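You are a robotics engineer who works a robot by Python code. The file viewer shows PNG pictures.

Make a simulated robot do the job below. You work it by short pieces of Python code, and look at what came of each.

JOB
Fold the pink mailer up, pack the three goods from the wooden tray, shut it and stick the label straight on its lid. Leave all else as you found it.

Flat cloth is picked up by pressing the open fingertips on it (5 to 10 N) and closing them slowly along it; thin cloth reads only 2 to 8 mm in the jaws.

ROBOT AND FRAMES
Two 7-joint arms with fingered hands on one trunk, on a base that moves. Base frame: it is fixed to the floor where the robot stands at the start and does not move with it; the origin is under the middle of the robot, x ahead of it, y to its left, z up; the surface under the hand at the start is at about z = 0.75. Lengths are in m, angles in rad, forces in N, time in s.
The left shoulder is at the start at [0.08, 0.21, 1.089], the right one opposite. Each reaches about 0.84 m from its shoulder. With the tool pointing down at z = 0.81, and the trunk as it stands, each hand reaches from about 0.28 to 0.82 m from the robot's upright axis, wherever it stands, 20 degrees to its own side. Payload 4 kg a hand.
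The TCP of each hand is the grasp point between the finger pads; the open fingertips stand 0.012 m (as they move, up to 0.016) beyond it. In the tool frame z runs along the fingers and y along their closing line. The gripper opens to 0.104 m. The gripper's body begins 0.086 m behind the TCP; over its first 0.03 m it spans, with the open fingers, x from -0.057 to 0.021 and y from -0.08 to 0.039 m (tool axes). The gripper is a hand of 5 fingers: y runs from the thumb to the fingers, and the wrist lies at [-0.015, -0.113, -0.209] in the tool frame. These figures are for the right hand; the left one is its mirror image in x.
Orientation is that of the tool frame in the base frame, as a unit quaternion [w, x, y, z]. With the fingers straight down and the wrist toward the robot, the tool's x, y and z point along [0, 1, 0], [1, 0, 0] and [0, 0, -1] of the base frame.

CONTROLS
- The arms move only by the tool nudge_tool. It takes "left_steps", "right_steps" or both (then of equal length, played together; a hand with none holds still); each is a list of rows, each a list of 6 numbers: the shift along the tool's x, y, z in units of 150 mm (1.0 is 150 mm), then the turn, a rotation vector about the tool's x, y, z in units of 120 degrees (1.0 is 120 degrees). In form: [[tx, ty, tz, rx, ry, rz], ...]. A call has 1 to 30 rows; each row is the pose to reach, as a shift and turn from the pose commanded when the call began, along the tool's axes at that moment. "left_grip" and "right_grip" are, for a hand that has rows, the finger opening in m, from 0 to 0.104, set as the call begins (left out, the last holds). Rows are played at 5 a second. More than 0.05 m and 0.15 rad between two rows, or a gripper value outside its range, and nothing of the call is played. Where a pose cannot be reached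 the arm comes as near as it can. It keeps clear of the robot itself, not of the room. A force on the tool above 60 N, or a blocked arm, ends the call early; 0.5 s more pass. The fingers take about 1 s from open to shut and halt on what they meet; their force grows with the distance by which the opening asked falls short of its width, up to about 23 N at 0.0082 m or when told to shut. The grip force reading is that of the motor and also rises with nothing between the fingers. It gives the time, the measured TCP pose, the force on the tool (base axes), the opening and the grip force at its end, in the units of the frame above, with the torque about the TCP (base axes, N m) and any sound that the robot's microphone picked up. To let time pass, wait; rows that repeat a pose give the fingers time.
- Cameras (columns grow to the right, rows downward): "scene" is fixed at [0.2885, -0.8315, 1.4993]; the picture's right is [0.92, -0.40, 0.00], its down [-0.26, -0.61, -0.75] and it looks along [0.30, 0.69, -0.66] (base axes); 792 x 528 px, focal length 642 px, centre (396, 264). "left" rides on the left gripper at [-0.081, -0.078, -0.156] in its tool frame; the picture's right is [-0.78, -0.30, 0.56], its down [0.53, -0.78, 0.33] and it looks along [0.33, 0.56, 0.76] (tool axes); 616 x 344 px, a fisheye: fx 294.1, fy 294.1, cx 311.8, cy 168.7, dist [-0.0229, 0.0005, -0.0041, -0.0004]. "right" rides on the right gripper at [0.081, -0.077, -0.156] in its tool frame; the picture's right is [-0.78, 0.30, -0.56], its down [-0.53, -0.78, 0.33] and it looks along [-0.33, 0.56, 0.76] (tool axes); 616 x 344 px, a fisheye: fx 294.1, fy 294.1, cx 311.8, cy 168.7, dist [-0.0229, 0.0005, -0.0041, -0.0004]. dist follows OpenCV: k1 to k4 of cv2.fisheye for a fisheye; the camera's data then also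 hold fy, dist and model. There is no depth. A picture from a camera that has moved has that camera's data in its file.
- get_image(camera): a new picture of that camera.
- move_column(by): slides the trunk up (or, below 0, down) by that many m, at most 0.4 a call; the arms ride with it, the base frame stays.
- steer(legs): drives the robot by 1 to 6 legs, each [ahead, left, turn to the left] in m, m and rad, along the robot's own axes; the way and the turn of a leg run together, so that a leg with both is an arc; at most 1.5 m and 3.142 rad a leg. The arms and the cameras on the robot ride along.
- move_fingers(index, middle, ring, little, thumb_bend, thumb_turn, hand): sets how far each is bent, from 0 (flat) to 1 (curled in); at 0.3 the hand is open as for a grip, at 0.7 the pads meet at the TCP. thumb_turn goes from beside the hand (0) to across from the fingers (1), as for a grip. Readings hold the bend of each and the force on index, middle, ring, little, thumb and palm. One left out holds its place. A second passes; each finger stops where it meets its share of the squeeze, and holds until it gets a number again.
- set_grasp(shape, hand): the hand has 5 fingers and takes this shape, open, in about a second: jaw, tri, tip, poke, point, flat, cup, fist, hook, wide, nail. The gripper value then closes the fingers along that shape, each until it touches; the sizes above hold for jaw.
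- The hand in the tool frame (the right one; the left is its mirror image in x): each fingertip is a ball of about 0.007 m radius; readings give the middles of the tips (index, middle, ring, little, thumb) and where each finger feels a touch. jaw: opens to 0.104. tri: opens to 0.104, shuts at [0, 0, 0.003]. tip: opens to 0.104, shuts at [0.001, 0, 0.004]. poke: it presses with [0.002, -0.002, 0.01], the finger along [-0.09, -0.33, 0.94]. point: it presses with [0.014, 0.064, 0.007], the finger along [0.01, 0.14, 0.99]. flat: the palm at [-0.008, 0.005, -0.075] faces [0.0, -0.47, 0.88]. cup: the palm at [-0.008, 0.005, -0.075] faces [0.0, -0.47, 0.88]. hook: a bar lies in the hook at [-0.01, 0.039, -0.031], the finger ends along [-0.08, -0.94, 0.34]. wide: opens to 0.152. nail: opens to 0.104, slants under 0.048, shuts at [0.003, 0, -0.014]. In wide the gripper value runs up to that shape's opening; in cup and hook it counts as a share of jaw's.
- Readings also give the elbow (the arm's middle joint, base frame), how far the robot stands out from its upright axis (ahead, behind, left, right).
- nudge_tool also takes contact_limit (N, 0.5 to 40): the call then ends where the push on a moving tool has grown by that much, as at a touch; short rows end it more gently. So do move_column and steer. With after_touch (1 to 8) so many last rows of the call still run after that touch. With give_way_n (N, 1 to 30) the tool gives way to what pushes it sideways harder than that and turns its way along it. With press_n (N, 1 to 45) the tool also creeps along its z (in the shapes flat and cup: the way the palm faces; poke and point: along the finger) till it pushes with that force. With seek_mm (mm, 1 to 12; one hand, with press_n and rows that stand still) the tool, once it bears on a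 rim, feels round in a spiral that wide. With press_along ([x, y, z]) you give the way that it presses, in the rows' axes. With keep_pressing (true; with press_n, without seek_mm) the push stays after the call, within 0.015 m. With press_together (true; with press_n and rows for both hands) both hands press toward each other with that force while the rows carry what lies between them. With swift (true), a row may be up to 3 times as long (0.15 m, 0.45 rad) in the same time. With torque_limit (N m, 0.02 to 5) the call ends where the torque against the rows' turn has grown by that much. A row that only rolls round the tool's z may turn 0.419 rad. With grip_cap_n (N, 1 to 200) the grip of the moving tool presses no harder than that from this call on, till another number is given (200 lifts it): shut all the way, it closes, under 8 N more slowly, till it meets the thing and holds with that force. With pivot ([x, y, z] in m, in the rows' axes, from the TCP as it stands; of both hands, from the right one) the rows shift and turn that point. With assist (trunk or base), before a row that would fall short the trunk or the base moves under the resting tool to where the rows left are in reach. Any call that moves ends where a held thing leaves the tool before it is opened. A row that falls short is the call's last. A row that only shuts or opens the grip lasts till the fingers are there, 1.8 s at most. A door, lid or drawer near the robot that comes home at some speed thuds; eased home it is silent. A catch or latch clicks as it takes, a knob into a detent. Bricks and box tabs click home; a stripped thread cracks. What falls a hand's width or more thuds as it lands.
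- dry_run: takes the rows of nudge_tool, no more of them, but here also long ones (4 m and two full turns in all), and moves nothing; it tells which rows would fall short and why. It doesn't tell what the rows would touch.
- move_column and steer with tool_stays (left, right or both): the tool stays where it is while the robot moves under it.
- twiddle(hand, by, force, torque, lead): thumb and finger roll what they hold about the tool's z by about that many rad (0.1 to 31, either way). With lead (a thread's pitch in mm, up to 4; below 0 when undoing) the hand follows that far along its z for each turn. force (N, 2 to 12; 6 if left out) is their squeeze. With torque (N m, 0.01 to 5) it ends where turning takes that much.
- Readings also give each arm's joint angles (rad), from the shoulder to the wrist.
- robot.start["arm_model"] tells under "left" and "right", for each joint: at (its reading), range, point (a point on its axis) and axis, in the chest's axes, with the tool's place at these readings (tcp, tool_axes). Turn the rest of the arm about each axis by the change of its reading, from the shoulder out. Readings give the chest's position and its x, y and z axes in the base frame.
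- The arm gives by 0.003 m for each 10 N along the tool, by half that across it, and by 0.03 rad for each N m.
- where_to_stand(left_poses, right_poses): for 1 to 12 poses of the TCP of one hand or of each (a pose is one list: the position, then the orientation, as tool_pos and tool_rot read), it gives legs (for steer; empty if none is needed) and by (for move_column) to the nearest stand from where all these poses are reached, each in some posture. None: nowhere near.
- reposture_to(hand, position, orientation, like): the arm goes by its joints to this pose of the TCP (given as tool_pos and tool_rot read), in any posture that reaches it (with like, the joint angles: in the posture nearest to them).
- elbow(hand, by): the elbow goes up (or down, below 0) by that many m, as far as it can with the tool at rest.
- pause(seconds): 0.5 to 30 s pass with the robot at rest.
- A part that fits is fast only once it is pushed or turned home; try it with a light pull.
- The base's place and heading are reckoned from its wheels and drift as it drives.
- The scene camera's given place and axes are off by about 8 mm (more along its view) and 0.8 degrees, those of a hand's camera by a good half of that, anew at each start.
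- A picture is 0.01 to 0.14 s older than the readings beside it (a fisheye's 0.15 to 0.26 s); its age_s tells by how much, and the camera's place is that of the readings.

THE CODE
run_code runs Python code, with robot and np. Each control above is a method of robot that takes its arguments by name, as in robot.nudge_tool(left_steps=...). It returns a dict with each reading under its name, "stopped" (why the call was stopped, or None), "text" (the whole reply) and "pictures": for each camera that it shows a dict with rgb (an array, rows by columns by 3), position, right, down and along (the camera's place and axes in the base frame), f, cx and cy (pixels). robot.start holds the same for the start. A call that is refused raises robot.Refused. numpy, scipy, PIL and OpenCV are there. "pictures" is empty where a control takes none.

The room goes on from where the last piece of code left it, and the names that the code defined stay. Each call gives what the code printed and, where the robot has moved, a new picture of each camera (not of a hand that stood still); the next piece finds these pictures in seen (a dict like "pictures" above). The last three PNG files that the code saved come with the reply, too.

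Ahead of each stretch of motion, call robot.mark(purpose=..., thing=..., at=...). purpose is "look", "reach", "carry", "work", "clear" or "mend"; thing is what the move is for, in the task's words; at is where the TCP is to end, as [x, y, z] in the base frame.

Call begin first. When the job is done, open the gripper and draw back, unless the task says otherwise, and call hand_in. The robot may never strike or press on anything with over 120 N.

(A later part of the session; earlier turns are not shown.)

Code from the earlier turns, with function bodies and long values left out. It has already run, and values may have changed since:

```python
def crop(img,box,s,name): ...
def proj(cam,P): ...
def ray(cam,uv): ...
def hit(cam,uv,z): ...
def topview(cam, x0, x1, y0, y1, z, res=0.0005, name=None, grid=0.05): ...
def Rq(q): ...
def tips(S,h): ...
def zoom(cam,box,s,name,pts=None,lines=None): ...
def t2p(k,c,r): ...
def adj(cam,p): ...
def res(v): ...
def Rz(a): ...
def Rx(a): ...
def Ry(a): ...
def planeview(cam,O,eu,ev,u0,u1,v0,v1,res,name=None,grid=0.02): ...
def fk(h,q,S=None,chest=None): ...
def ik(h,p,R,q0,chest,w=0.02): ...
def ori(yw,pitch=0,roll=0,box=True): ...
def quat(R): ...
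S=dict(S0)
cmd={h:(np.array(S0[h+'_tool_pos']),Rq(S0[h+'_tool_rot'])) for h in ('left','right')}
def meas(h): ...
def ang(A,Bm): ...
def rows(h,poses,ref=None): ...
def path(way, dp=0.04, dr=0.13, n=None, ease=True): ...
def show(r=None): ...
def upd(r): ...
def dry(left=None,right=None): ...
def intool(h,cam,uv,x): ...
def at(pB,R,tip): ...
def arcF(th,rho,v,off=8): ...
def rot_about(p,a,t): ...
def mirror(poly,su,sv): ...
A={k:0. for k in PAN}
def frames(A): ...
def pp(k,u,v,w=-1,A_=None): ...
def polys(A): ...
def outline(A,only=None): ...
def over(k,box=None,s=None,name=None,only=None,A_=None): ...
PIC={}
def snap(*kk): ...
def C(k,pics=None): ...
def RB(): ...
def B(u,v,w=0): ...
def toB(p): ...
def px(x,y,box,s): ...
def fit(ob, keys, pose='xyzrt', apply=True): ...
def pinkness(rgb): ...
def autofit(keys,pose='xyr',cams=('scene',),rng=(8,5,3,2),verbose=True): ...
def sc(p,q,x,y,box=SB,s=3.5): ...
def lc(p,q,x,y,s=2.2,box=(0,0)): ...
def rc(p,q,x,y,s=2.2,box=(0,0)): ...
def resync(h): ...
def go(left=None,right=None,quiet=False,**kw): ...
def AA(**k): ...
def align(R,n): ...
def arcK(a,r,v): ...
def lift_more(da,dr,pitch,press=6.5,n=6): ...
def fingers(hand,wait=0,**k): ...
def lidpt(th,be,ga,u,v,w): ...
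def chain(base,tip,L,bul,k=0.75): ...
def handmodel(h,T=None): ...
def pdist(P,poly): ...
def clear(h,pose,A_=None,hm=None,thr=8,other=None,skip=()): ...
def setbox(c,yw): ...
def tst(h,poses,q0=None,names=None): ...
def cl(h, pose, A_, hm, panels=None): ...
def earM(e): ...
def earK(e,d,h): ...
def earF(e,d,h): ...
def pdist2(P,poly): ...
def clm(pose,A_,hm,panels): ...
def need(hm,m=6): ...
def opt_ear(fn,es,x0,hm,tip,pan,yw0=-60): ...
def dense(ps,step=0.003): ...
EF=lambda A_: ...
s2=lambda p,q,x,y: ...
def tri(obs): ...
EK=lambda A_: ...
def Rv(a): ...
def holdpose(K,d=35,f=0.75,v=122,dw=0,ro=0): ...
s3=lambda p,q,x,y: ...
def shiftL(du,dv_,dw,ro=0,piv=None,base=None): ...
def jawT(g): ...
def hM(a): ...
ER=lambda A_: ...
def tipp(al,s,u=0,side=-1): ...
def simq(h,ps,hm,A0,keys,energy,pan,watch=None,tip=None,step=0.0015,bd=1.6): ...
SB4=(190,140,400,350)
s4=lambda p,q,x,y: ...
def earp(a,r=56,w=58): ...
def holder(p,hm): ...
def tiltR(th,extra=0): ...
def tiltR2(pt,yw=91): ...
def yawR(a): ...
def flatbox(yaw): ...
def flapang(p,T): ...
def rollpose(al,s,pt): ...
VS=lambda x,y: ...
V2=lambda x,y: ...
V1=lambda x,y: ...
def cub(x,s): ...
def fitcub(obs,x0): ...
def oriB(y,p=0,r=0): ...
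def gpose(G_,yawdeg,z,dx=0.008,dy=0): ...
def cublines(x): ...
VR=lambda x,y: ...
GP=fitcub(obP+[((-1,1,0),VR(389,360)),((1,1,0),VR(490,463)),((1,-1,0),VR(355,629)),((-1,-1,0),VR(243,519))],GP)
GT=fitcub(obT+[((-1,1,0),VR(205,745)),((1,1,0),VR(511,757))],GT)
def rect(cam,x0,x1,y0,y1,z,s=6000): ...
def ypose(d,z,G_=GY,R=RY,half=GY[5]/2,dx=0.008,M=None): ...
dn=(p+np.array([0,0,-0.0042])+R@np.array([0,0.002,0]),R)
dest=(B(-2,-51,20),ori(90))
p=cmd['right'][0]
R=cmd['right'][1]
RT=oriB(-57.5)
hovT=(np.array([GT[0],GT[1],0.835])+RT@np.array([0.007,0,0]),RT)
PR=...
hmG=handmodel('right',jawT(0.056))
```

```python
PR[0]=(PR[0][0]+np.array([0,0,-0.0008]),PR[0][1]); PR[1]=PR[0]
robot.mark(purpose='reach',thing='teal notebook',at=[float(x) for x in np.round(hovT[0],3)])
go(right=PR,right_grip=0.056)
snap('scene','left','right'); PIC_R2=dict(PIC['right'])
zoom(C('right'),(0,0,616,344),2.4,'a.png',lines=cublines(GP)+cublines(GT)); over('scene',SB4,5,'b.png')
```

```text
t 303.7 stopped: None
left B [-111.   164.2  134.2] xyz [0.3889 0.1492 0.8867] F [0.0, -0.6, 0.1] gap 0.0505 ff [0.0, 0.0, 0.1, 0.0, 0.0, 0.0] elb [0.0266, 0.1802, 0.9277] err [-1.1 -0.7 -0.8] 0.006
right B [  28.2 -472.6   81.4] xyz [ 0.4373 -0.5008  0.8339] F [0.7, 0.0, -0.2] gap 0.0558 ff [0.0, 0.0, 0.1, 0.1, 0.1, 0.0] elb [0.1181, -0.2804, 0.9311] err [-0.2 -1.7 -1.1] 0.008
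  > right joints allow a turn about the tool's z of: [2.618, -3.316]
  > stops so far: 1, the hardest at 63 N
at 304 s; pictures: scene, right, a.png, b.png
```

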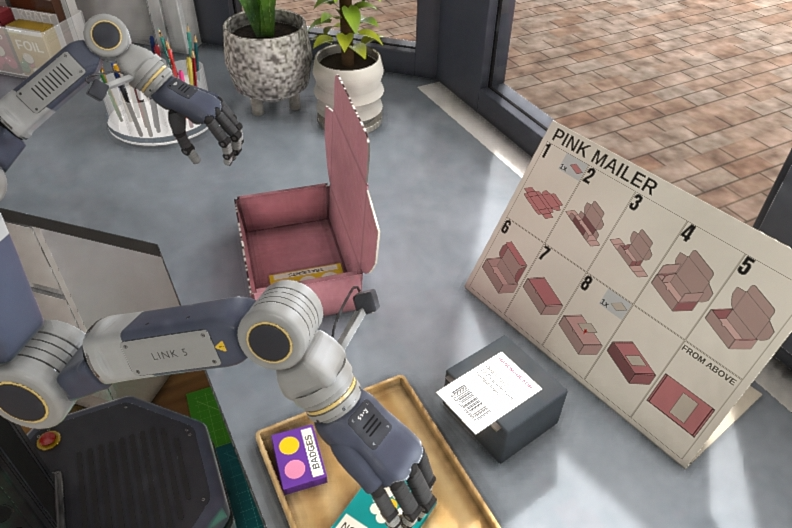

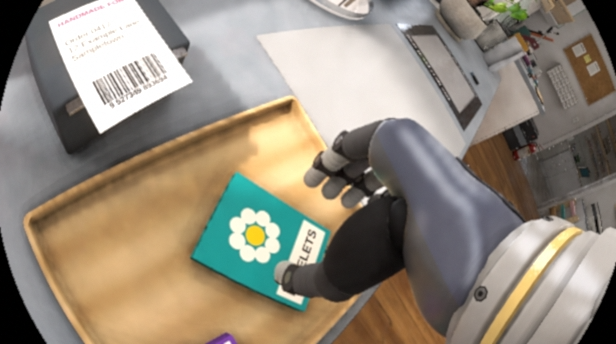

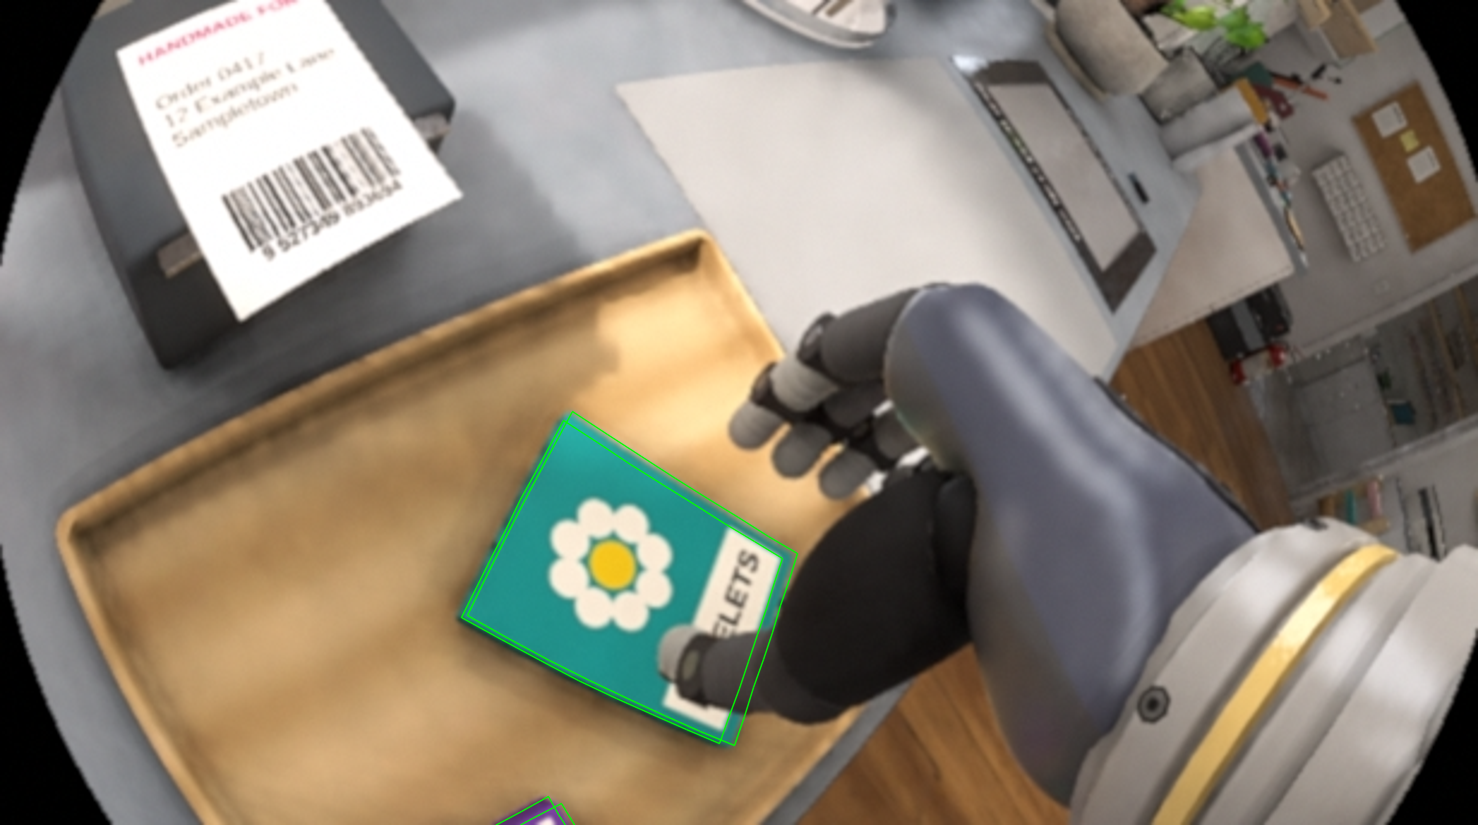

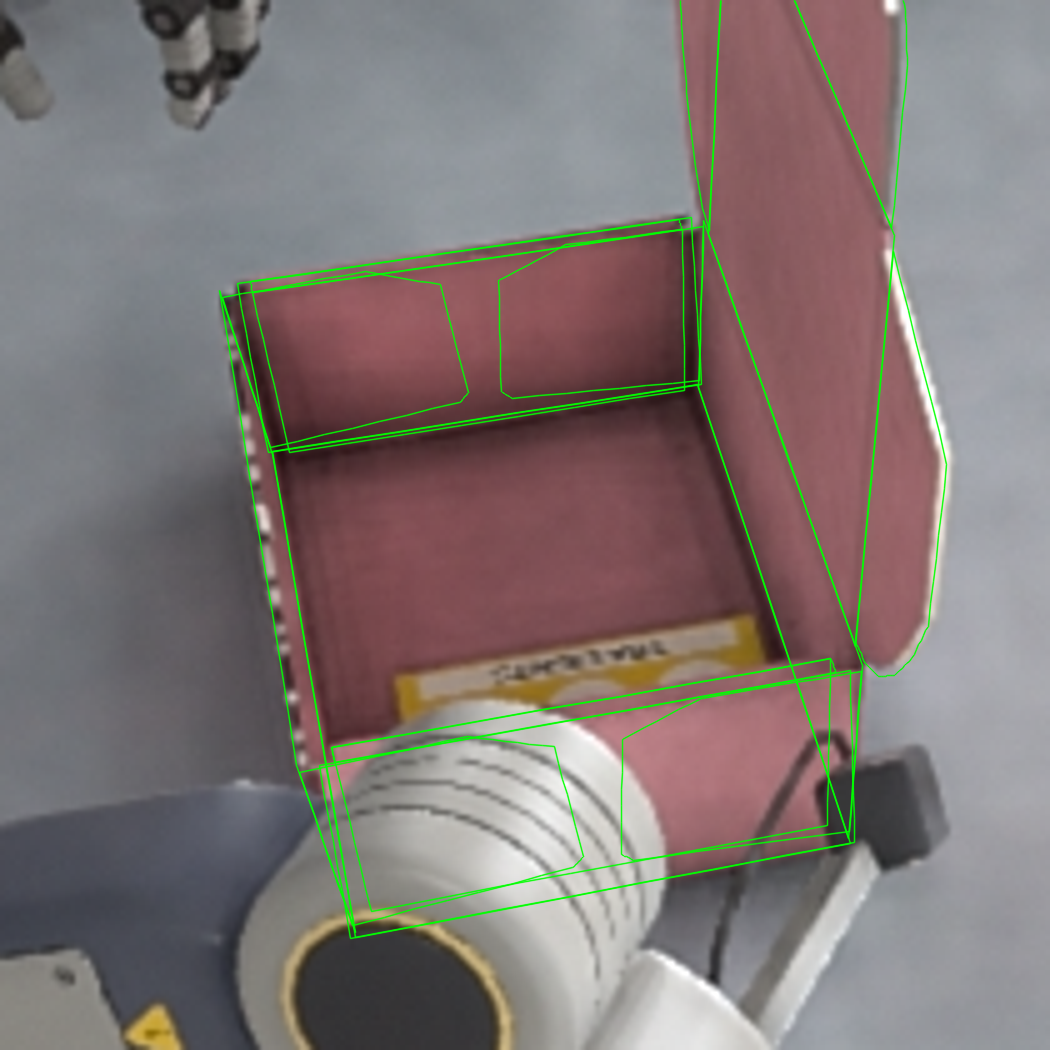

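```python
resync('right'); cmd['right']=(cmd['right'][0],RT)
gp=lambda z:(np.array([GT[0],GT[1],z])+RT@np.array([0.007,0,0]),RT)
robot.mark(purpose='reach',thing='notelets',at=[float(x) for x in np.round(gp(0.769)[0],3)])
go(right=[gp(0.825),gp(0.805),gp(0.787),gp(0.776),gp(0.7725)],right_grip=0.104)
print(np.round(tips(S,'right'),4))
dz=meas('right')[0][2]-0.7725
p=gp(0.7690-dz)
go(right=[p]*4,right_grip=0.0,grip_cap_n=10)
print(np.round(tips(S,'right'),4))
```

```text
t 304.9 stopped: None
left B [-110.9  164.2  134.2] xyz [0.389  0.1492 0.8867] F [-0.5, -0.2, -0.6] gap 0.0505 ff [0.0, 0.0, 0.0, 0.1, 0.0, 0.0] elb [0.0266, 0.1802, 0.9277] err [-1.  -0.7 -0.8] 0.006
right B [  28.7 -468.2   18.8] xyz [ 0.4384 -0.4965  0.7713] F [0.2, -0.2, 0.1] gap 0.098 ff [0.1, 0.0, 0.1, 0.0, 0.0, 0.0] elb [0.1088, -0.2606, 0.9237] err [0. 0. 0.] 0.008
  > right joints allow a turn about the tool's z of: [2.269, -2.618]
  > stops so far: 1, the hardest at 63 N
[[ 0.4749 -0.5412  0.7678]
 [ 0.4612 -0.5522  0.7678]
 [ 0.4471 -0.5622  0.7715]
 [ 0.4325 -0.5681  0.7911]
 [ 0.4063 -0.4454  0.7699]]
t 306.3 stopped: None
left B [-110.9  164.2  134.2] xyz [0.389  0.1492 0.8867] F [0.5, -0.5, -0.1] gap 0.0505 ff [0.0, 0.0, 0.0, 0.0, 0.1, 0.1] elb [0.0266, 0.1802, 0.9277] err [-1.  -0.7 -0.8] 0.006
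right B [  27.2 -471.8   17.4] xyz [ 0.4364 -0.4999  0.7699] F [1.0, -0.3, 0.2] gap 0.089 ff [0.0, 0.6, 0.2, 0.0, 0.6, 0.0] elb [0.1088, -0.2606, 0.9237] err [-1.1 -0.8 -0.3] 0.008
  > left_mean force: [0.05, 0.14, 0.5]
  > right_mean force: [0.38, -0.05, 0.03]
  > right_touch: [-, [-0.0106, 0.0392, 0.0039], -, -, [-0.0003, -0.0457, 0.0034]]
  > right joints allow a turn about the tool's z of: [2.094, -2.618]
  > stops so far: 1, the hardest at 63 N
[[ 0.472  -0.5434  0.766 ]
 [ 0.4524 -0.5441  0.7658]
 [ 0.4378 -0.5528  0.7701]
 [ 0.424  -0.5592  0.7834]
 [ 0.4074 -0.4556  0.7672]]
at 306 s; pictures: scene, right
```

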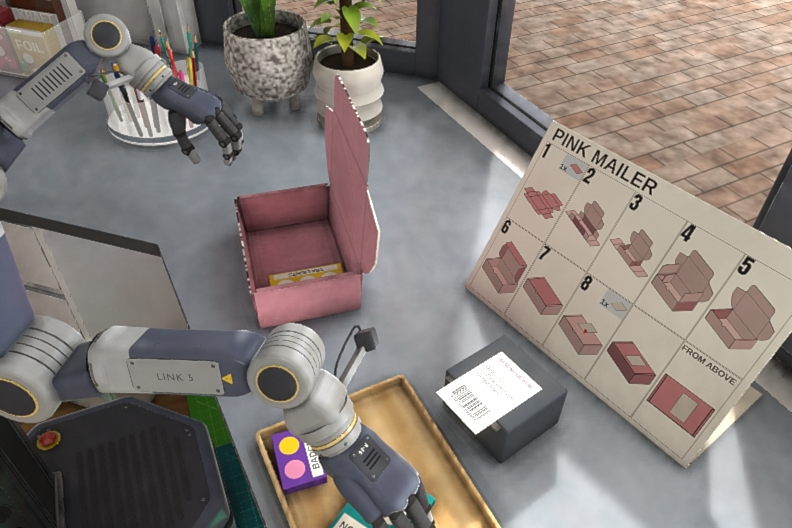

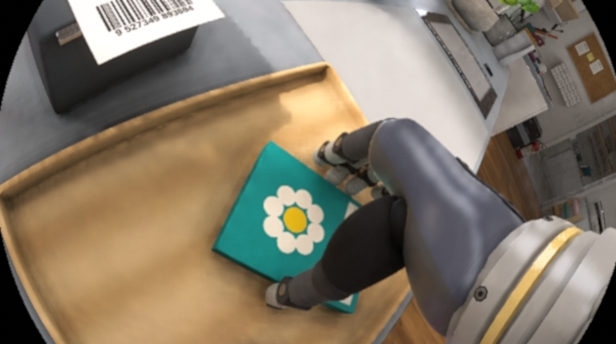

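```python
p=(cmd['right'][0]+np.array([0,0,-0.002]),cmd['right'][1])
go(right=[p]*4)
print(np.round(tips(S,'right'),4))
```

```text
t 307.2 stopped: None
left B [-111.1  164.5  134.1] xyz [0.3888 0.1495 0.8866] F [0.1, -0.4, 0.1] gap 0.0505 ff [0.1, 0.1, 0.0, 0.0, 0.0, 0.0] elb [0.0254, 0.1825, 0.9251] err [-1.2 -0.4 -0.9] 0.006
right B [  27.8 -472.    16.9] xyz [ 0.4369 -0.5002  0.7694] F [-0.8, 0.5, 2.6] gap 0.0896 ff [0.6, 3.8, 1.5, 0.1, 6.7, 0.0] elb [0.1061, -0.2608, 0.9246] err [-0.6 -1.1  1.2] 0.008
  > left_mean force: [-0.15, 0.03, -0.02]
  > right_mean force: [-1.01, 0.64, 2.88]
  > right_touch: [[0.0067, 0.0416, 0.0011], [-0.0111, 0.0419, 0.004], [-0.0259, 0.0419, 0.0025], -, [-0.0005, -0.0432, 0.0027]]
  > right joints allow a turn about the tool's z of: [2.094, -2.443]
  > stops so far: 1, the hardest at 63 N
[[ 0.4687 -0.5392  0.7628]
 [ 0.4536 -0.5461  0.7664]
 [ 0.4394 -0.5547  0.7693]
 [ 0.4258 -0.5613  0.783 ]
 [ 0.412  -0.4595  0.7645]]
at 307 s; pictures: scene
```

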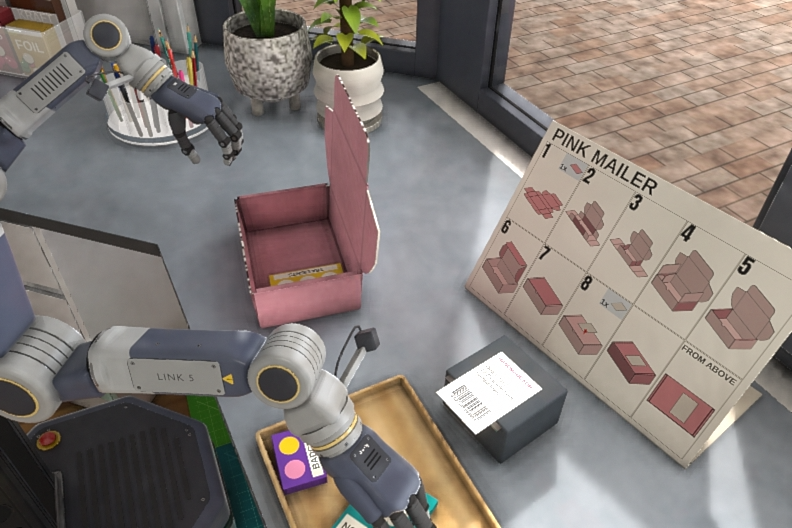

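```python
p,R=cmd['right']
robot.mark(purpose='carry',thing='notelets',at=[float(x) for x in np.round(B(0,52,13),3)])
go(right=[(p+np.array([0,0,d]),R) for d in (0.002,0.006,0.013,0.022,0.032)])
snap('right'); zoom(C('right'),(150,90,450,344),4,'a.png',lines=cublines(GT+np.array([0,0,0.031,0,0,0,0])))
```

```text
t 308.6 stopped: None
left B [-111.   164.2  134.3] xyz [0.3889 0.1492 0.8868] F [0.3, 0.3, 0.6] gap 0.0505 ff [0.0, 0.0, 0.1, 0.0, 0.0, 0.1] elb [0.0254, 0.1825, 0.9251] err [-1.1 -0.7 -0.7] 0.006
right B [  26.7 -472.4   48.3] xyz [ 0.4358 -0.5004  0.8008] F [0.0, 0.0, -1.2] gap 0.09 ff [0.6, 4.0, 1.1, 0.0, 6.2, 0.0] elb [0.112, -0.2692, 0.9294] err [-1.7 -1.3  0.6] 0.008
  > right_touch: [[0.0063, 0.043, 0.0023], [-0.011, 0.0426, 0.004], [-0.0281, 0.0425, 0.0025], -, [0.0, -0.0424, 0.0033]]
  > right joints allow a turn about the tool's z of: [2.443, -2.793]
  > stops so far: 1, the hardest at 63 N
at 309 s; pictures: scene, right, a.png
```

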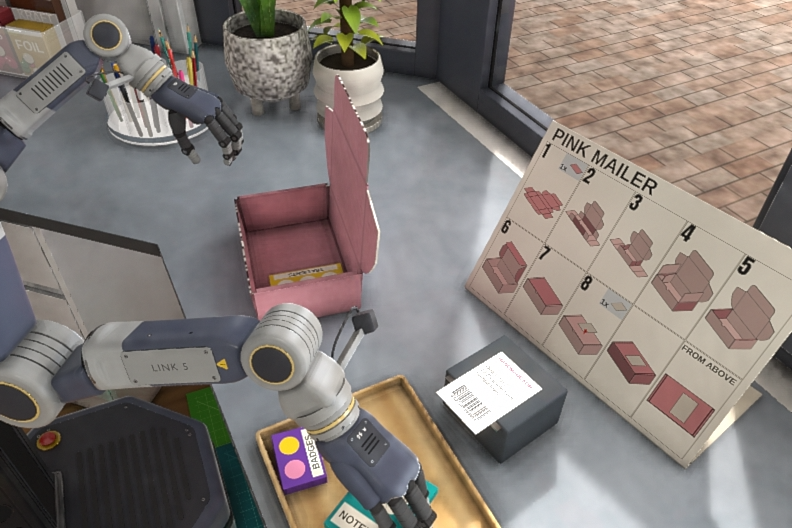

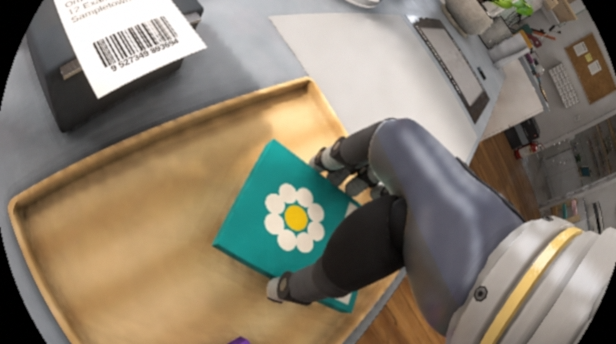

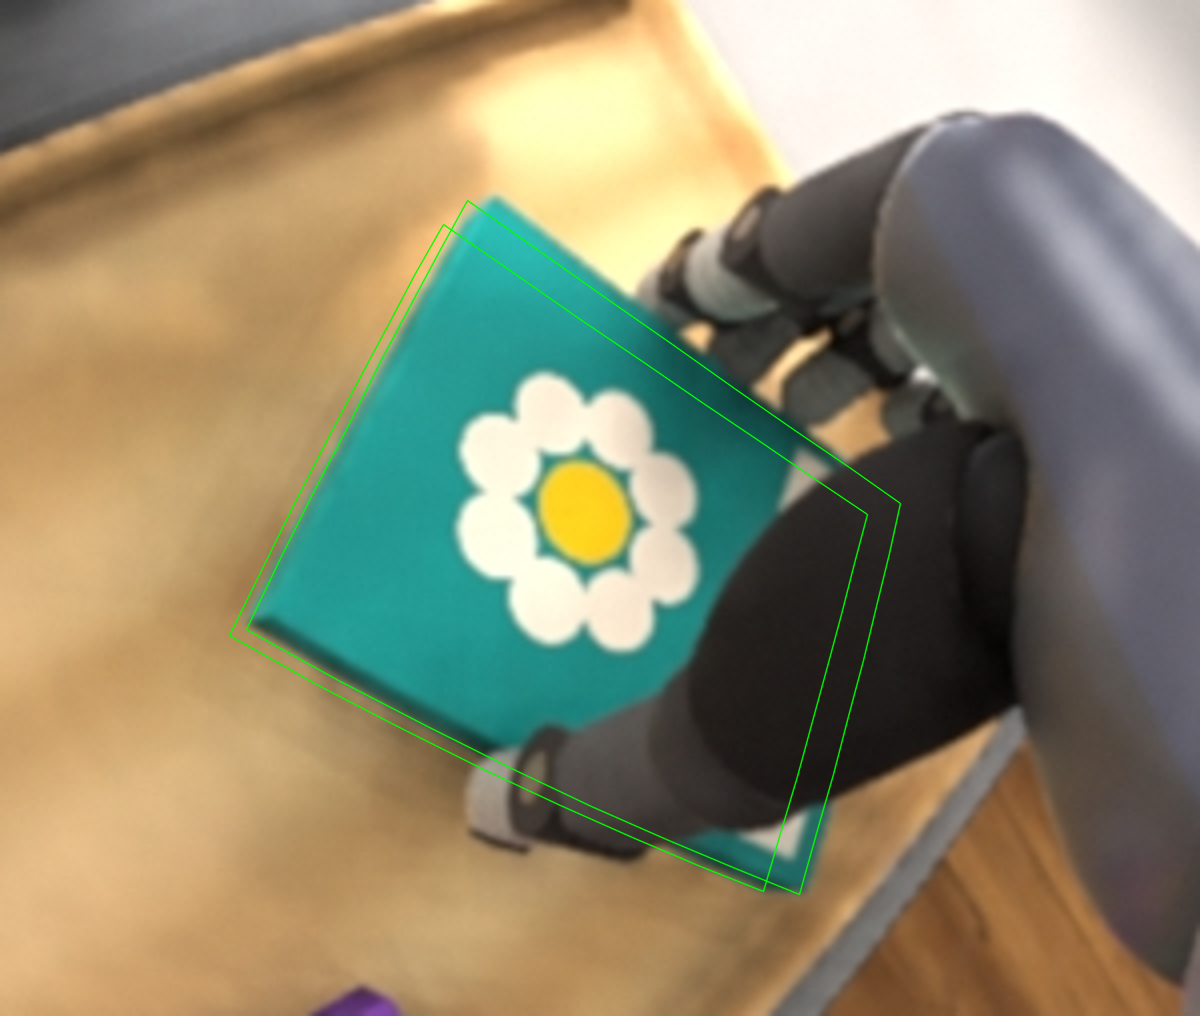

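```python
p,R=cmd['right']
dest=(B(1,56,19),ori(0))
PR=path([(p,R),(np.array([0.432,-0.45,0.85]),oriB(-48)),(B(-12,-200,118),ori(-18)),(B(-6,-30,116),ori(0)),(B(0,52,100),ori(0)),(B(1,56,60),ori(0)),dest],dp=0.035)
wait2=(B(-115,255,125),ori(-30,10))
PL=path([cmd['left'],wait2],n=7); PL+=[PL[-1]]*(len(PR)-7)
hmG=handmodel('right'); hm5=handmodel('left')
for a,q in zip(PL,PR): print(np.round(toB(q[0])),clear('right',q,A,hmG,14,skip=('base',),other=(hm5,a)))
print(holder(wait2,hm5)); dry(left=PL,right=PR)
```

```text
[  26. -462.   60.] 
[  20. -443.   84.] 
[  15. -418.   99.] 
[  11. -388.  104.] 
[   7. -356.  109.] 
[   2. -321.  113.] 
[  -2. -285.  115.] 
[  -6. -250.  117.] 
[ -10. -214.  118.] 
[ -14. -181.  118.] 
[ -14. -147.  118.] 
[ -12. -112.  117.] 
[-10. -78. 117.] 
[ -7. -44. 116.] 
[ -5.  -7. 115.] 
[ -2.  33. 109.] 
[ 0. 53. 98.] 
[ 1. 56. 62.] 
[ 1. 56. 33.] 
[ 1. 56. 19.] 
61
every row is in reach
left fingertips at the last pose, as now bent (base frame): [[0.418, 0.216, 0.878], [0.428, 0.229, 0.878], [0.438, 0.243, 0.882], [0.448, 0.254, 0.895], [0.371, 0.26, 0.868]]
right fingertips at the last pose, as now bent (base frame): [[0.532, 0.024, 0.766], [0.527, 0.008, 0.768], [0.524, -0.009, 0.772], [0.522, -0.023, 0.786], [0.434, 0.033, 0.768]]
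at 309 s; pictures: scene
```

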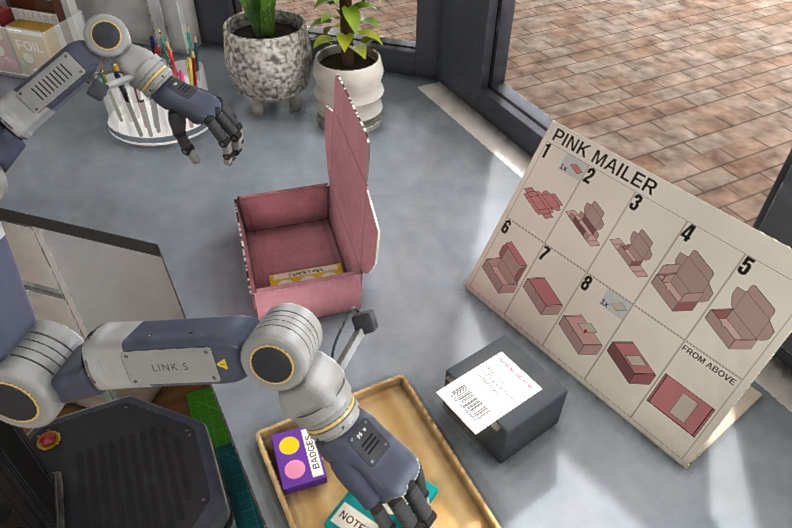

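```python
go(left=PL,right=PR)
snap('right'); over('right',name='a.png')
if not S['stopped'] and S['right_finger forces'][4]>3:
    q=toB(meas('right')[0]); print(np.round(q,1))
    resync('right'); cmd['right']=(cmd['right'][0],ori(0))
    go(right=[(B(1,55,w),ori(0)) for w in (16,13.5,11)],contact_limit=2.5)
```

```text
t 313.6 stopped: None
left B [-116.7  252.7  123.7] xyz [0.3957 0.2376 0.8762] F [-0.5, -0.3, -0.7] gap 0.0505 ff [0.0, 0.0, 0.1, 0.0, 0.0, 0.0] elb [0.0639, 0.1988, 0.9199] err [0. 0. 0.] 0.006
right B [-1.  55.7 19.5] xyz [0.4825 0.0263 0.772 ] F [-0.7, 0.0, 0.2] gap 0.09 ff [0.6, 4.0, 0.8, 0.0, 5.4, 0.1] elb [0.2034, -0.2207, 0.9471] err [-2.1 -0.1  0.5] 0.005
  > right_touch: [[0.006, 0.0423, 0.0014], [-0.011, 0.0419, 0.0036], [-0.0268, 0.0417, 0.0036], -, [-0.0002, -0.0419, 0.0028]]
  > left joints allow a turn about the tool's z of: [3.316, -2.094]
  > right joints allow a turn about the tool's z of: [1.745, -2.793]
  > stops so far: 1, the hardest at 63 N
[-1.  55.7 19.5]
t 314.9 stopped: stopped in row 3 (right hand): the force on the tool changed by as much as was asked; the commanded pose now lies on the row's line, as far along as the tool got
left B [-116.7  252.8  123.7] xyz [0.3957 0.2377 0.8762] F [0.1, 0.5, -0.2] gap 0.0505 ff [0.0, 0.0, 0.0, 0.0, 0.0, 0.0] elb [0.0639, 0.1988, 0.9199] err [0.  0.1 0. ] 0.006
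right B [ 2.7 55.9 16.4] xyz [0.4862 0.026  0.7689] F [1.1, 0.0, 0.1] gap 0.09 ff [0.3, 3.8, 1.5, 0.0, 5.6, 0.0] elb [0.1988, -0.2217, 0.9423] err [0. 0. 0.] 0.006
  > right_touch: [[0.0056, 0.0419, 0.0029], [-0.0108, 0.0421, 0.004], [-0.0261, 0.0416, 0.0029], -, [-0.0001, -0.0436, 0.0033]]
  > right joints allow a turn about the tool's z of: [1.745, -2.793]
  > stops so far: 1, the hardest at 63 N
  > stopped in row 3 (right hand): the force on the tool changed by as much as was asked; the commanded pose now lies on the row's line, as far along as the tool got
at 315 s; pictures: scene, right, left, a.png
```

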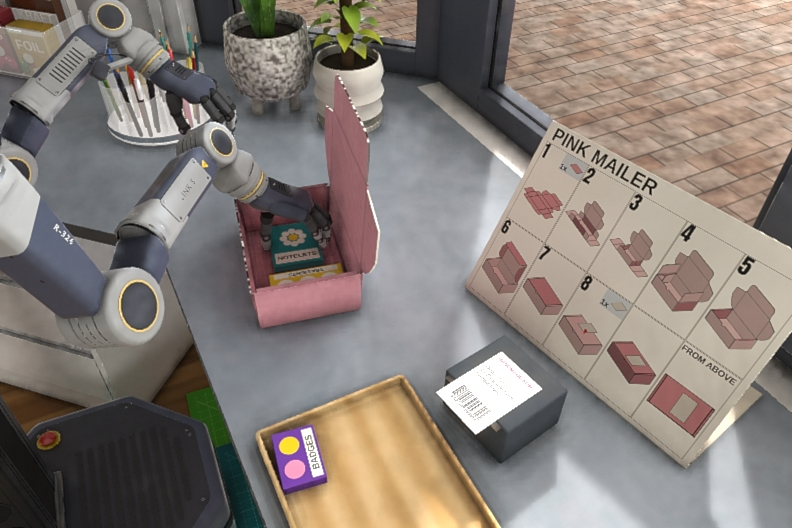

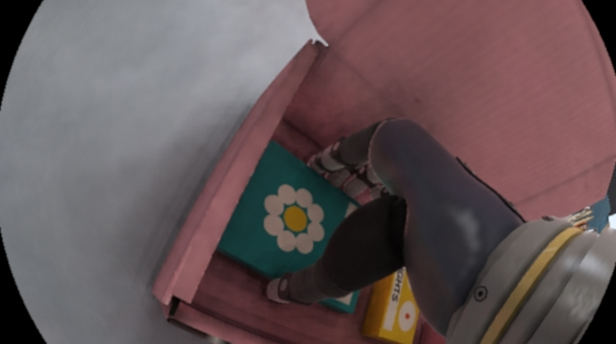

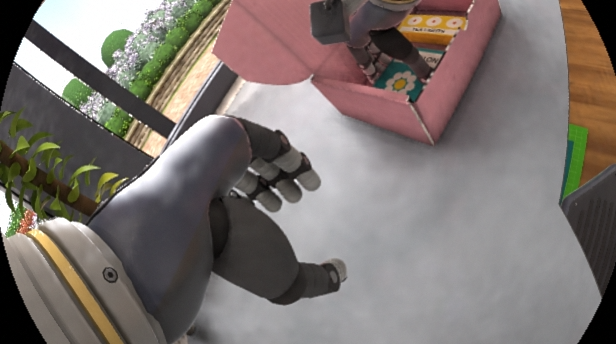

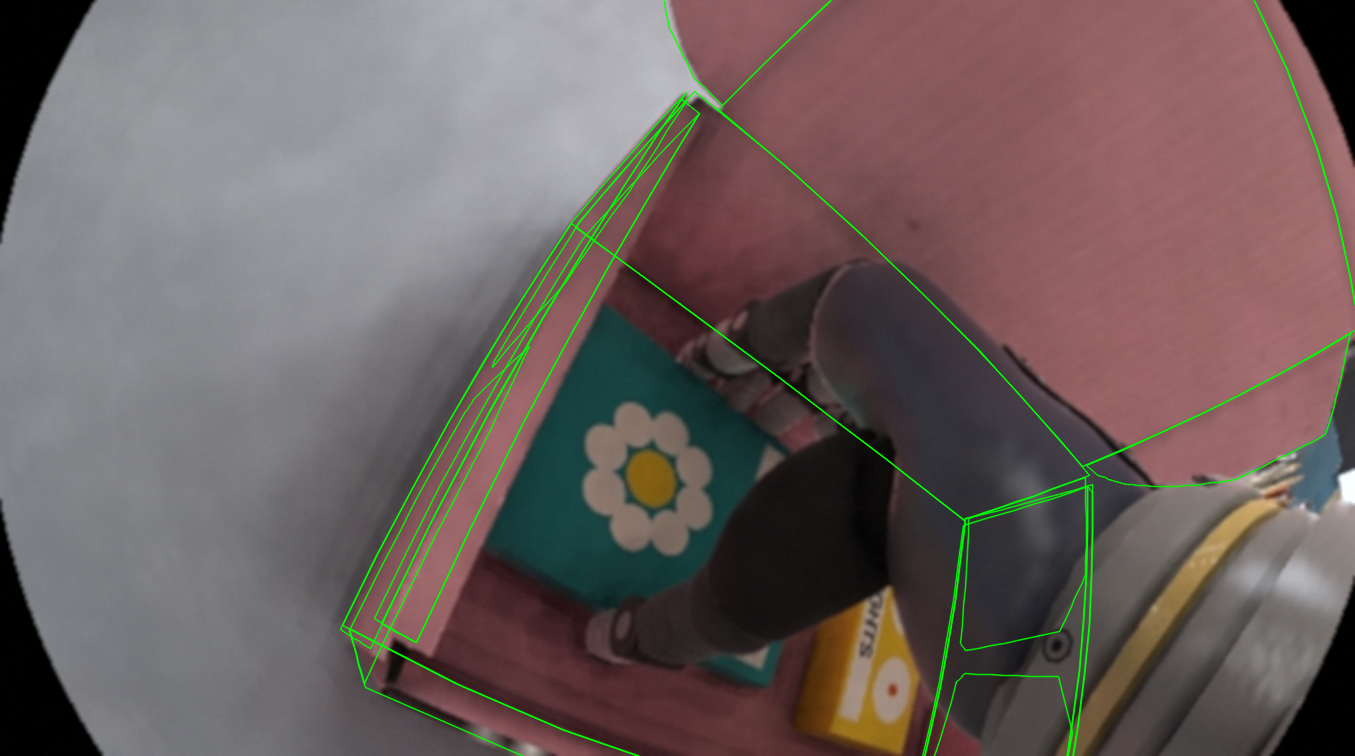

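```python
p,R=cmd['right']; p=p+np.array([0,0,-0.0018])+RB()@np.array([-0.001,0,0])
g=0.092; MP=jawT(g)[1]; RPu=oriB(84.6)
pp_=lambda d,z:ypose(d,z,GP,RPu,GP[5]/2,0.0085,MP)
hovP=pp_(8.5,0.815)
PR=[(p,R)]*3+path([(p,R),(p+np.array([0,0,0.05]),R),(B(-4,48,112),ori(2)),(B(-25,-100,135),ori(40)),(B(-60,-260,125),oriB(72)),hovP])
hmG=handmodel('right',jawT(0.1))
print(len(PR),[clear('right',q,A,hmG,10,skip=('base',)) for q in PR])
robot.mark(purpose='reach',thing='badges',at=[float(x) for x in np.round(hovP[0],3)])
go(right=PR,right_grip=0.1)
snap('scene','left','right'); PIC_R3=dict(PIC['right'])
zoom(C('right'),(0,0,616,344),2.4,'a.png',lines=cublines(GP)); over('scene',SB4,5,'b.png'); over('left',name='c.png')
```

```text
21 ['', '', '', '', '', '', '', '', '', '', '', '', '', '', '', '', '', '', '', '', '']
t 320.2 stopped: None
left B [-114.3  252.3  124.2] xyz [0.398  0.2369 0.8767] F [0.7, 0.2, 0.0] gap 0.0505 ff [0.0, 0.0, 0.0, 0.1, 0.1, 0.0] elb [0.0639, 0.1988, 0.9199] err [ 2.3 -0.7  0.5] 0.006
right B [ -67.2 -378.5   68.6] xyz [ 0.356  -0.3943  0.8211] F [0.0, 0.4, 0.8] gap 0.0962 ff [0.0, 0.1, 0.0, 0.0, 0.0, 0.0] elb [0.0816, -0.3953, 0.9843] err [ 0.7 -2.1  1.3] 0.007
  > right joints allow a turn about the tool's z of: [2.793, -1.745]
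  > stops so far: 1, the hardest at 63 N
at 320 s; pictures: scene, right, a.png, b.png, c.png
```

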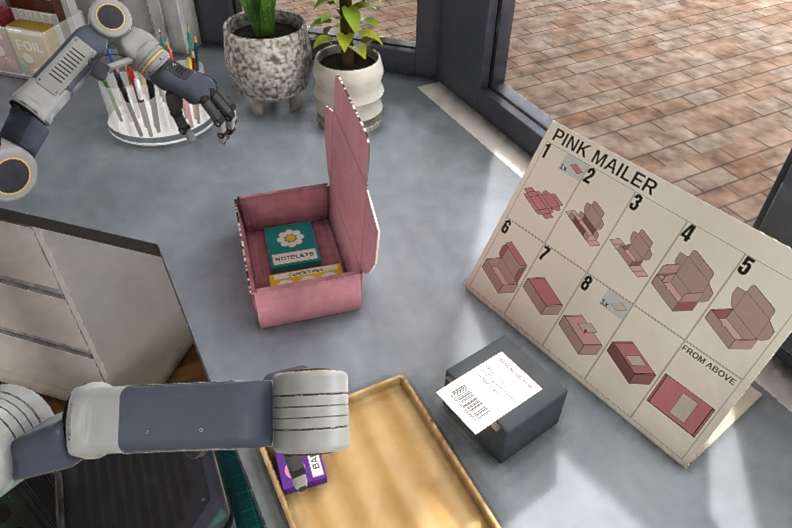

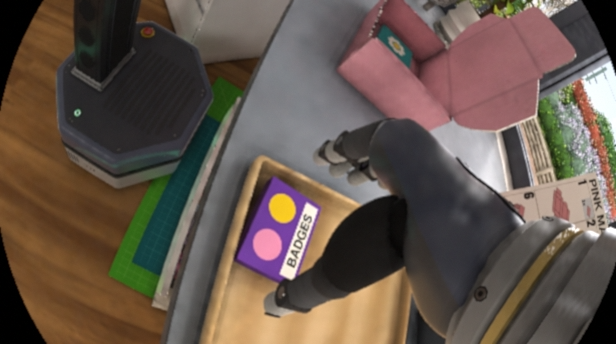

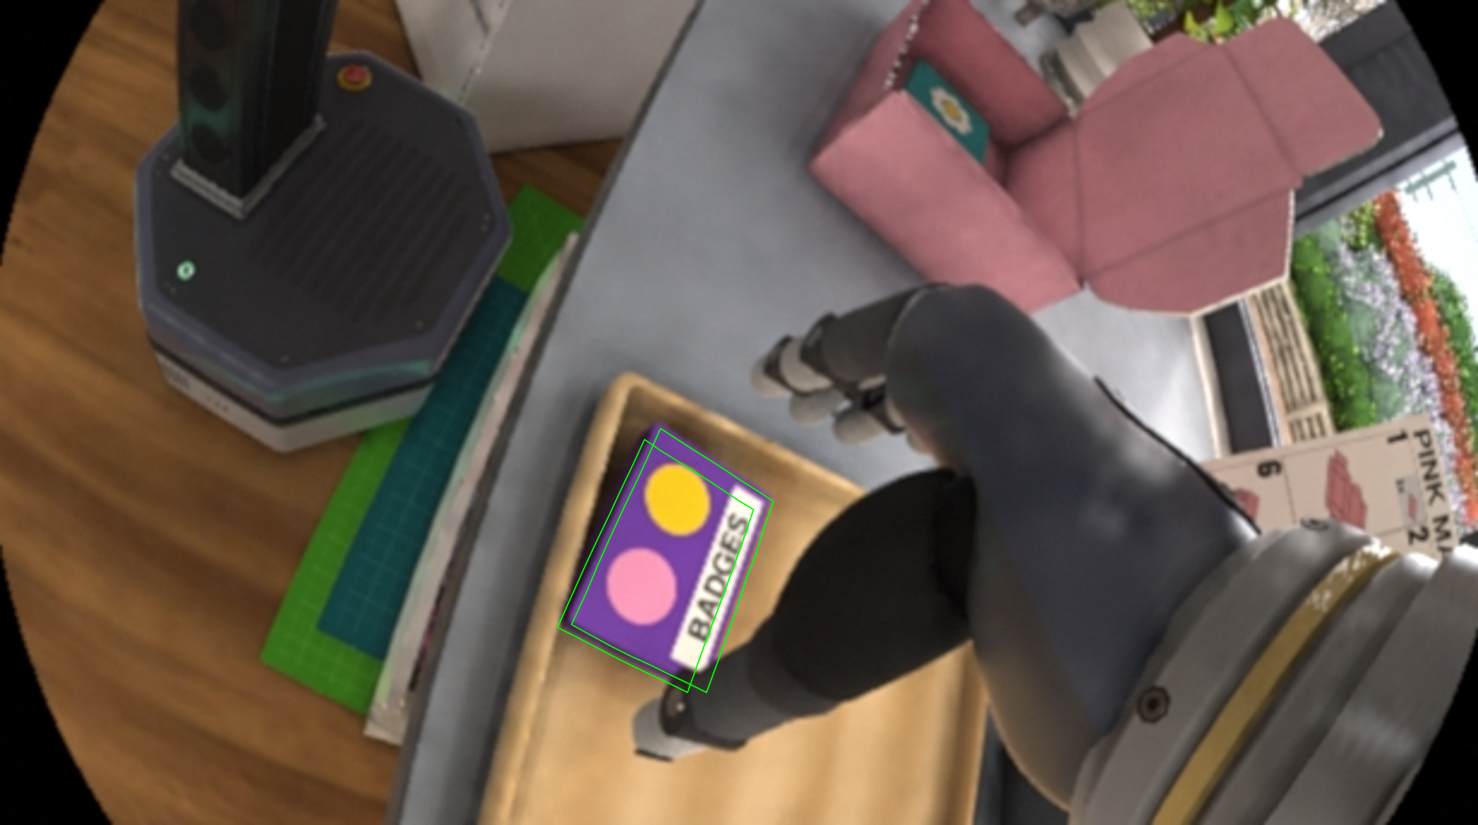

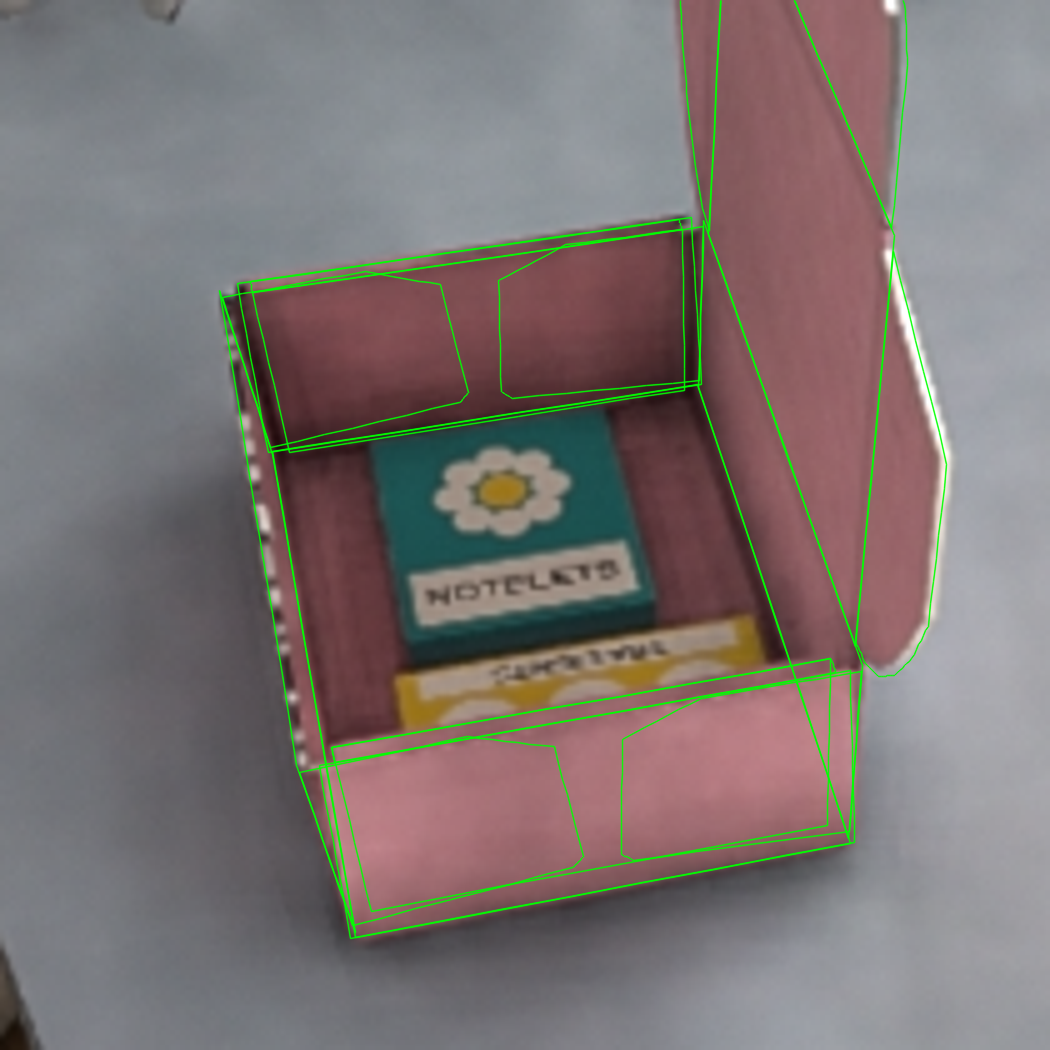

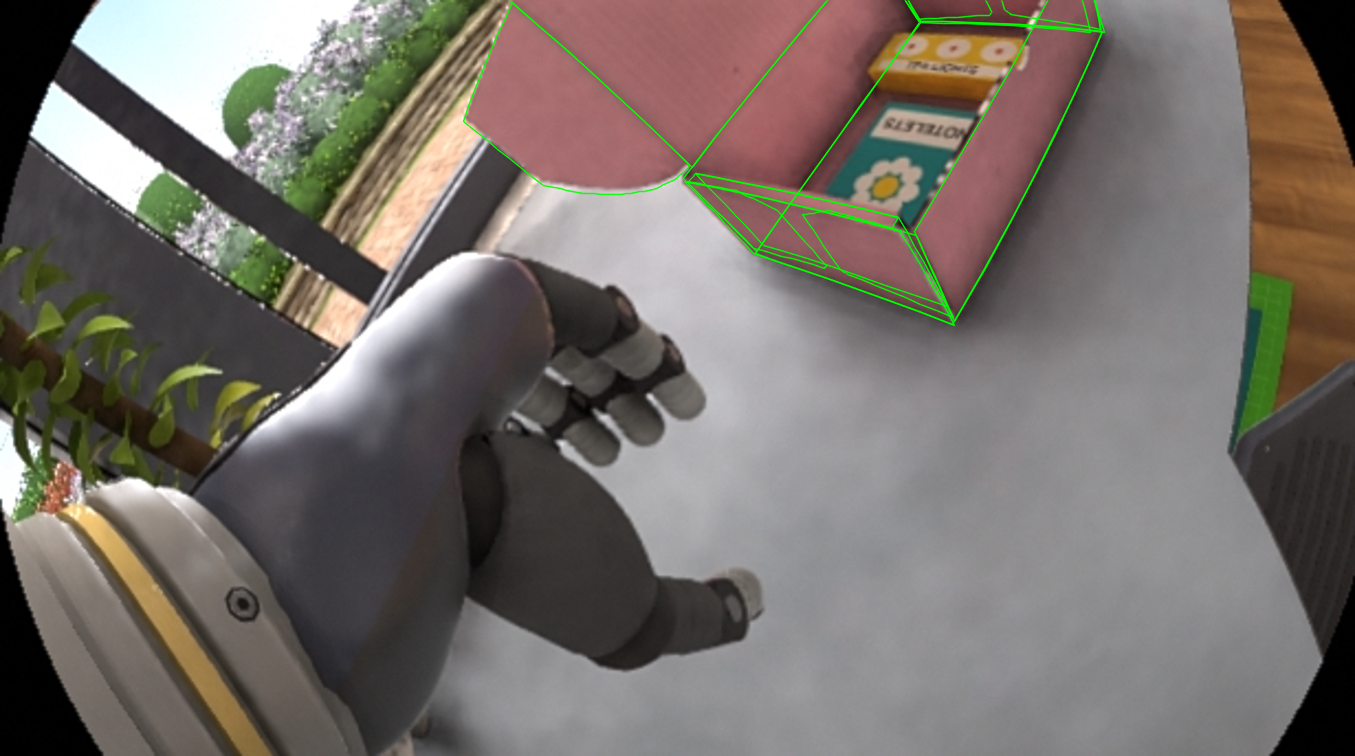

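```python
resync('right'); cmd['right']=(cmd['right'][0],RPu)
off=np.array([0,0.0008,-0.0006])
PR=[pp_(8.5,0.806),pp_(8.3,0.790),pp_(8,0.779),pp_(7,0.7735),pp_(4.5,0.769),pp_(2.5,0.7655),pp_(2,0.7645)]
PR=[(p+off+np.array([0.0008*(i>3),0,0]),R) for i,(p,R) in enumerate(PR)]
robot.mark(purpose='reach',thing='badges',at=[float(x) for x in np.round(PR[-1][0],3)])
go(right=PR,right_grip=g); print(np.round(tips(S,'right'),4))
if not S['stopped']:
    p,R=cmd['right']; z=meas('right')[0][2]
    dn=(p+np.array([0,0,np.clip(0.7680-z,-0.002,0.001)])+R@np.array([0,0.003,0]),R)
    go(right=[dn]*7,right_grip=0.0,grip_cap_n=10); print(np.round(tips(S,'right'),4))
```

```text
t 322.0 stopped: None
left B [-114.7  252.6  124. ] xyz [0.3976 0.2373 0.8765] F [-0.2, -0.1, 0.3] gap 0.0505 ff [0.0, 0.1, 0.0, 0.0, 0.0, 0.0] elb [0.0609, 0.198, 0.9229] err [ 1.9 -0.3  0.3] 0.006
right B [ -67.8 -380.9   20.9] xyz [ 0.3551 -0.3966  0.7734] F [-0.6, -2.5, 15.6] gap 0.0925 ff [14.8, 0.1, 0.0, 0.1, 0.0, 0.0] elb [0.0883, -0.39, 0.9796] err [-0.4  1.3  4.7] 0.03
  > right_touch: [[0.0098, 0.0642, 0.0074], -, -, -, -]
  > right joints allow a turn about the tool's z of: [2.967, -1.745]
  > stops so far: 1, the hardest at 63 N
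[[ 0.3548 -0.3387  0.7726]
 [ 0.3706 -0.3445  0.7709]
 [ 0.3868 -0.3457  0.7747]
 [ 0.4021 -0.3487  0.7924]
 [ 0.3509 -0.451   0.7686]]
t 323.8 stopped: None
left B [-116.8  254.2  124. ] xyz [0.3958 0.2391 0.8765] F [-0.2, -0.6, -0.4] gap 0.0505 ff [0.0, 0.0, 0.0, 0.1, 0.0, 0.1] elb [0.0609, 0.198, 0.9229] err [0.1 1.5 0.3] 0.008
right B [ -68.8 -378.4   21.7] xyz [ 0.3545 -0.3939  0.7742] F [0.4, 0.3, 22.3] gap 0.0762 ff [20.1, 4.0, 1.5, 0.1, 5.9, 0.1] elb [0.0885, -0.3867, 0.9772] err [-1.3  1.   7.5] 0.042
  > left_mean force: [-0.14, 0.25, 0.08]
  > right_mean force: [0.12, -1.51, 21.46]
  > right_touch: [[0.0103, 0.0589, 0.0088], [-0.0107, 0.0453, 0.0058], [-0.0285, 0.0448, 0.0073], -, [0.0003, -0.0341, 0.0038]]
  > right joints allow a turn about the tool's z of: [2.967, -1.745]
  > stops so far: 1, the hardest at 63 N
[[ 0.353  -0.3409  0.7735]
 [ 0.3698 -0.3446  0.7722]
 [ 0.3852 -0.352   0.7757]
 [ 0.4011 -0.3547  0.7894]
 [ 0.35   -0.4328  0.7687]]
at 324 s; pictures: scene, right
```

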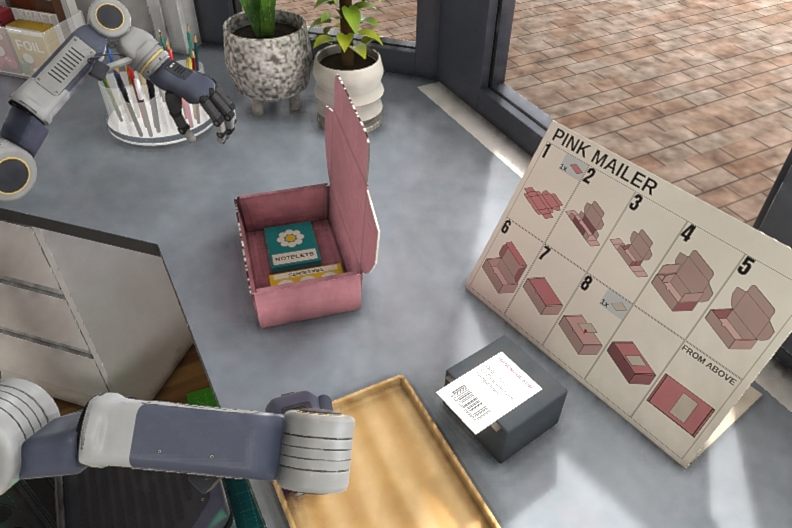

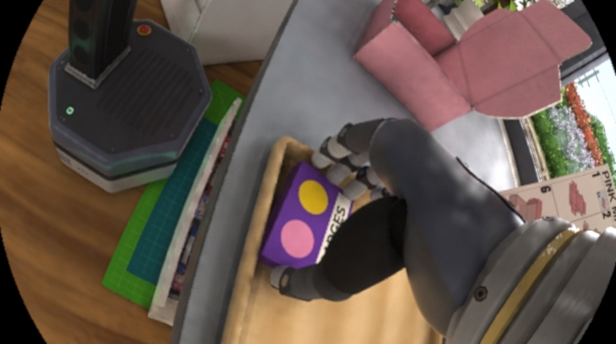

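```python
pm=meas('right')[0]; R=RPu; y=R[:,1]
base=np.array([pm[0]+0.002,pm[1]-0.001,0])
PR=[(base-y*d+np.array([0,0,z]),R) for d,z in [(0,0.773),(0.001,0.7755),(0.005,0.7755),(0.008,0.773),(0.009,0.7695),(0.009,0.7682)]]
robot.mark(purpose='mend',thing='badges',at=[float(x) for x in np.round(PR[-1][0],3)])
go(right=PR,right_grip=0.089); print(np.round(tips(S,'right'),4))
snap('right'); zoom(C('right'),(200,90,450,344),4,'a.png')
```

```text
t 325.5 stopped: None
left B [-116.2  252.6  124.5] xyz [0.3961 0.2375 0.877 ] F [-0.7, 1.0, -0.2] gap 0.0505 ff [0.0, 0.1, 0.0, 0.1, 0.0, 0.0] elb [0.0642, 0.2012, 0.9189] err [ 0.4 -0.1  0.8] 0.006
right B [ -65.4 -387.5   20.9] xyz [ 0.3565 -0.4034  0.7734] F [-3.6, -0.7, 13.9] gap 0.0922 ff [2.6, 1.3, 12.7, 0.0, 0.0, 0.0] elb [0.0853, -0.3916, 0.9818] err [0.8 0.5 5.2] 0.028
  > right_touch: [[0.0061, 0.0503, 0.0035], [-0.0107, 0.0522, 0.0037], [-0.0273, 0.0518, 0.0032], -, -]
  > right joints allow a turn about the tool's z of: [2.967, -1.571]
  > stops so far: 1, the hardest at 63 N
[[ 0.3553 -0.3486  0.7702]
 [ 0.3715 -0.3461  0.7715]
 [ 0.3876 -0.3537  0.7752]
 [ 0.4034 -0.3566  0.792 ]
 [ 0.3529 -0.4564  0.7684]]
at 325 s; pictures: scene, right, a.png
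```

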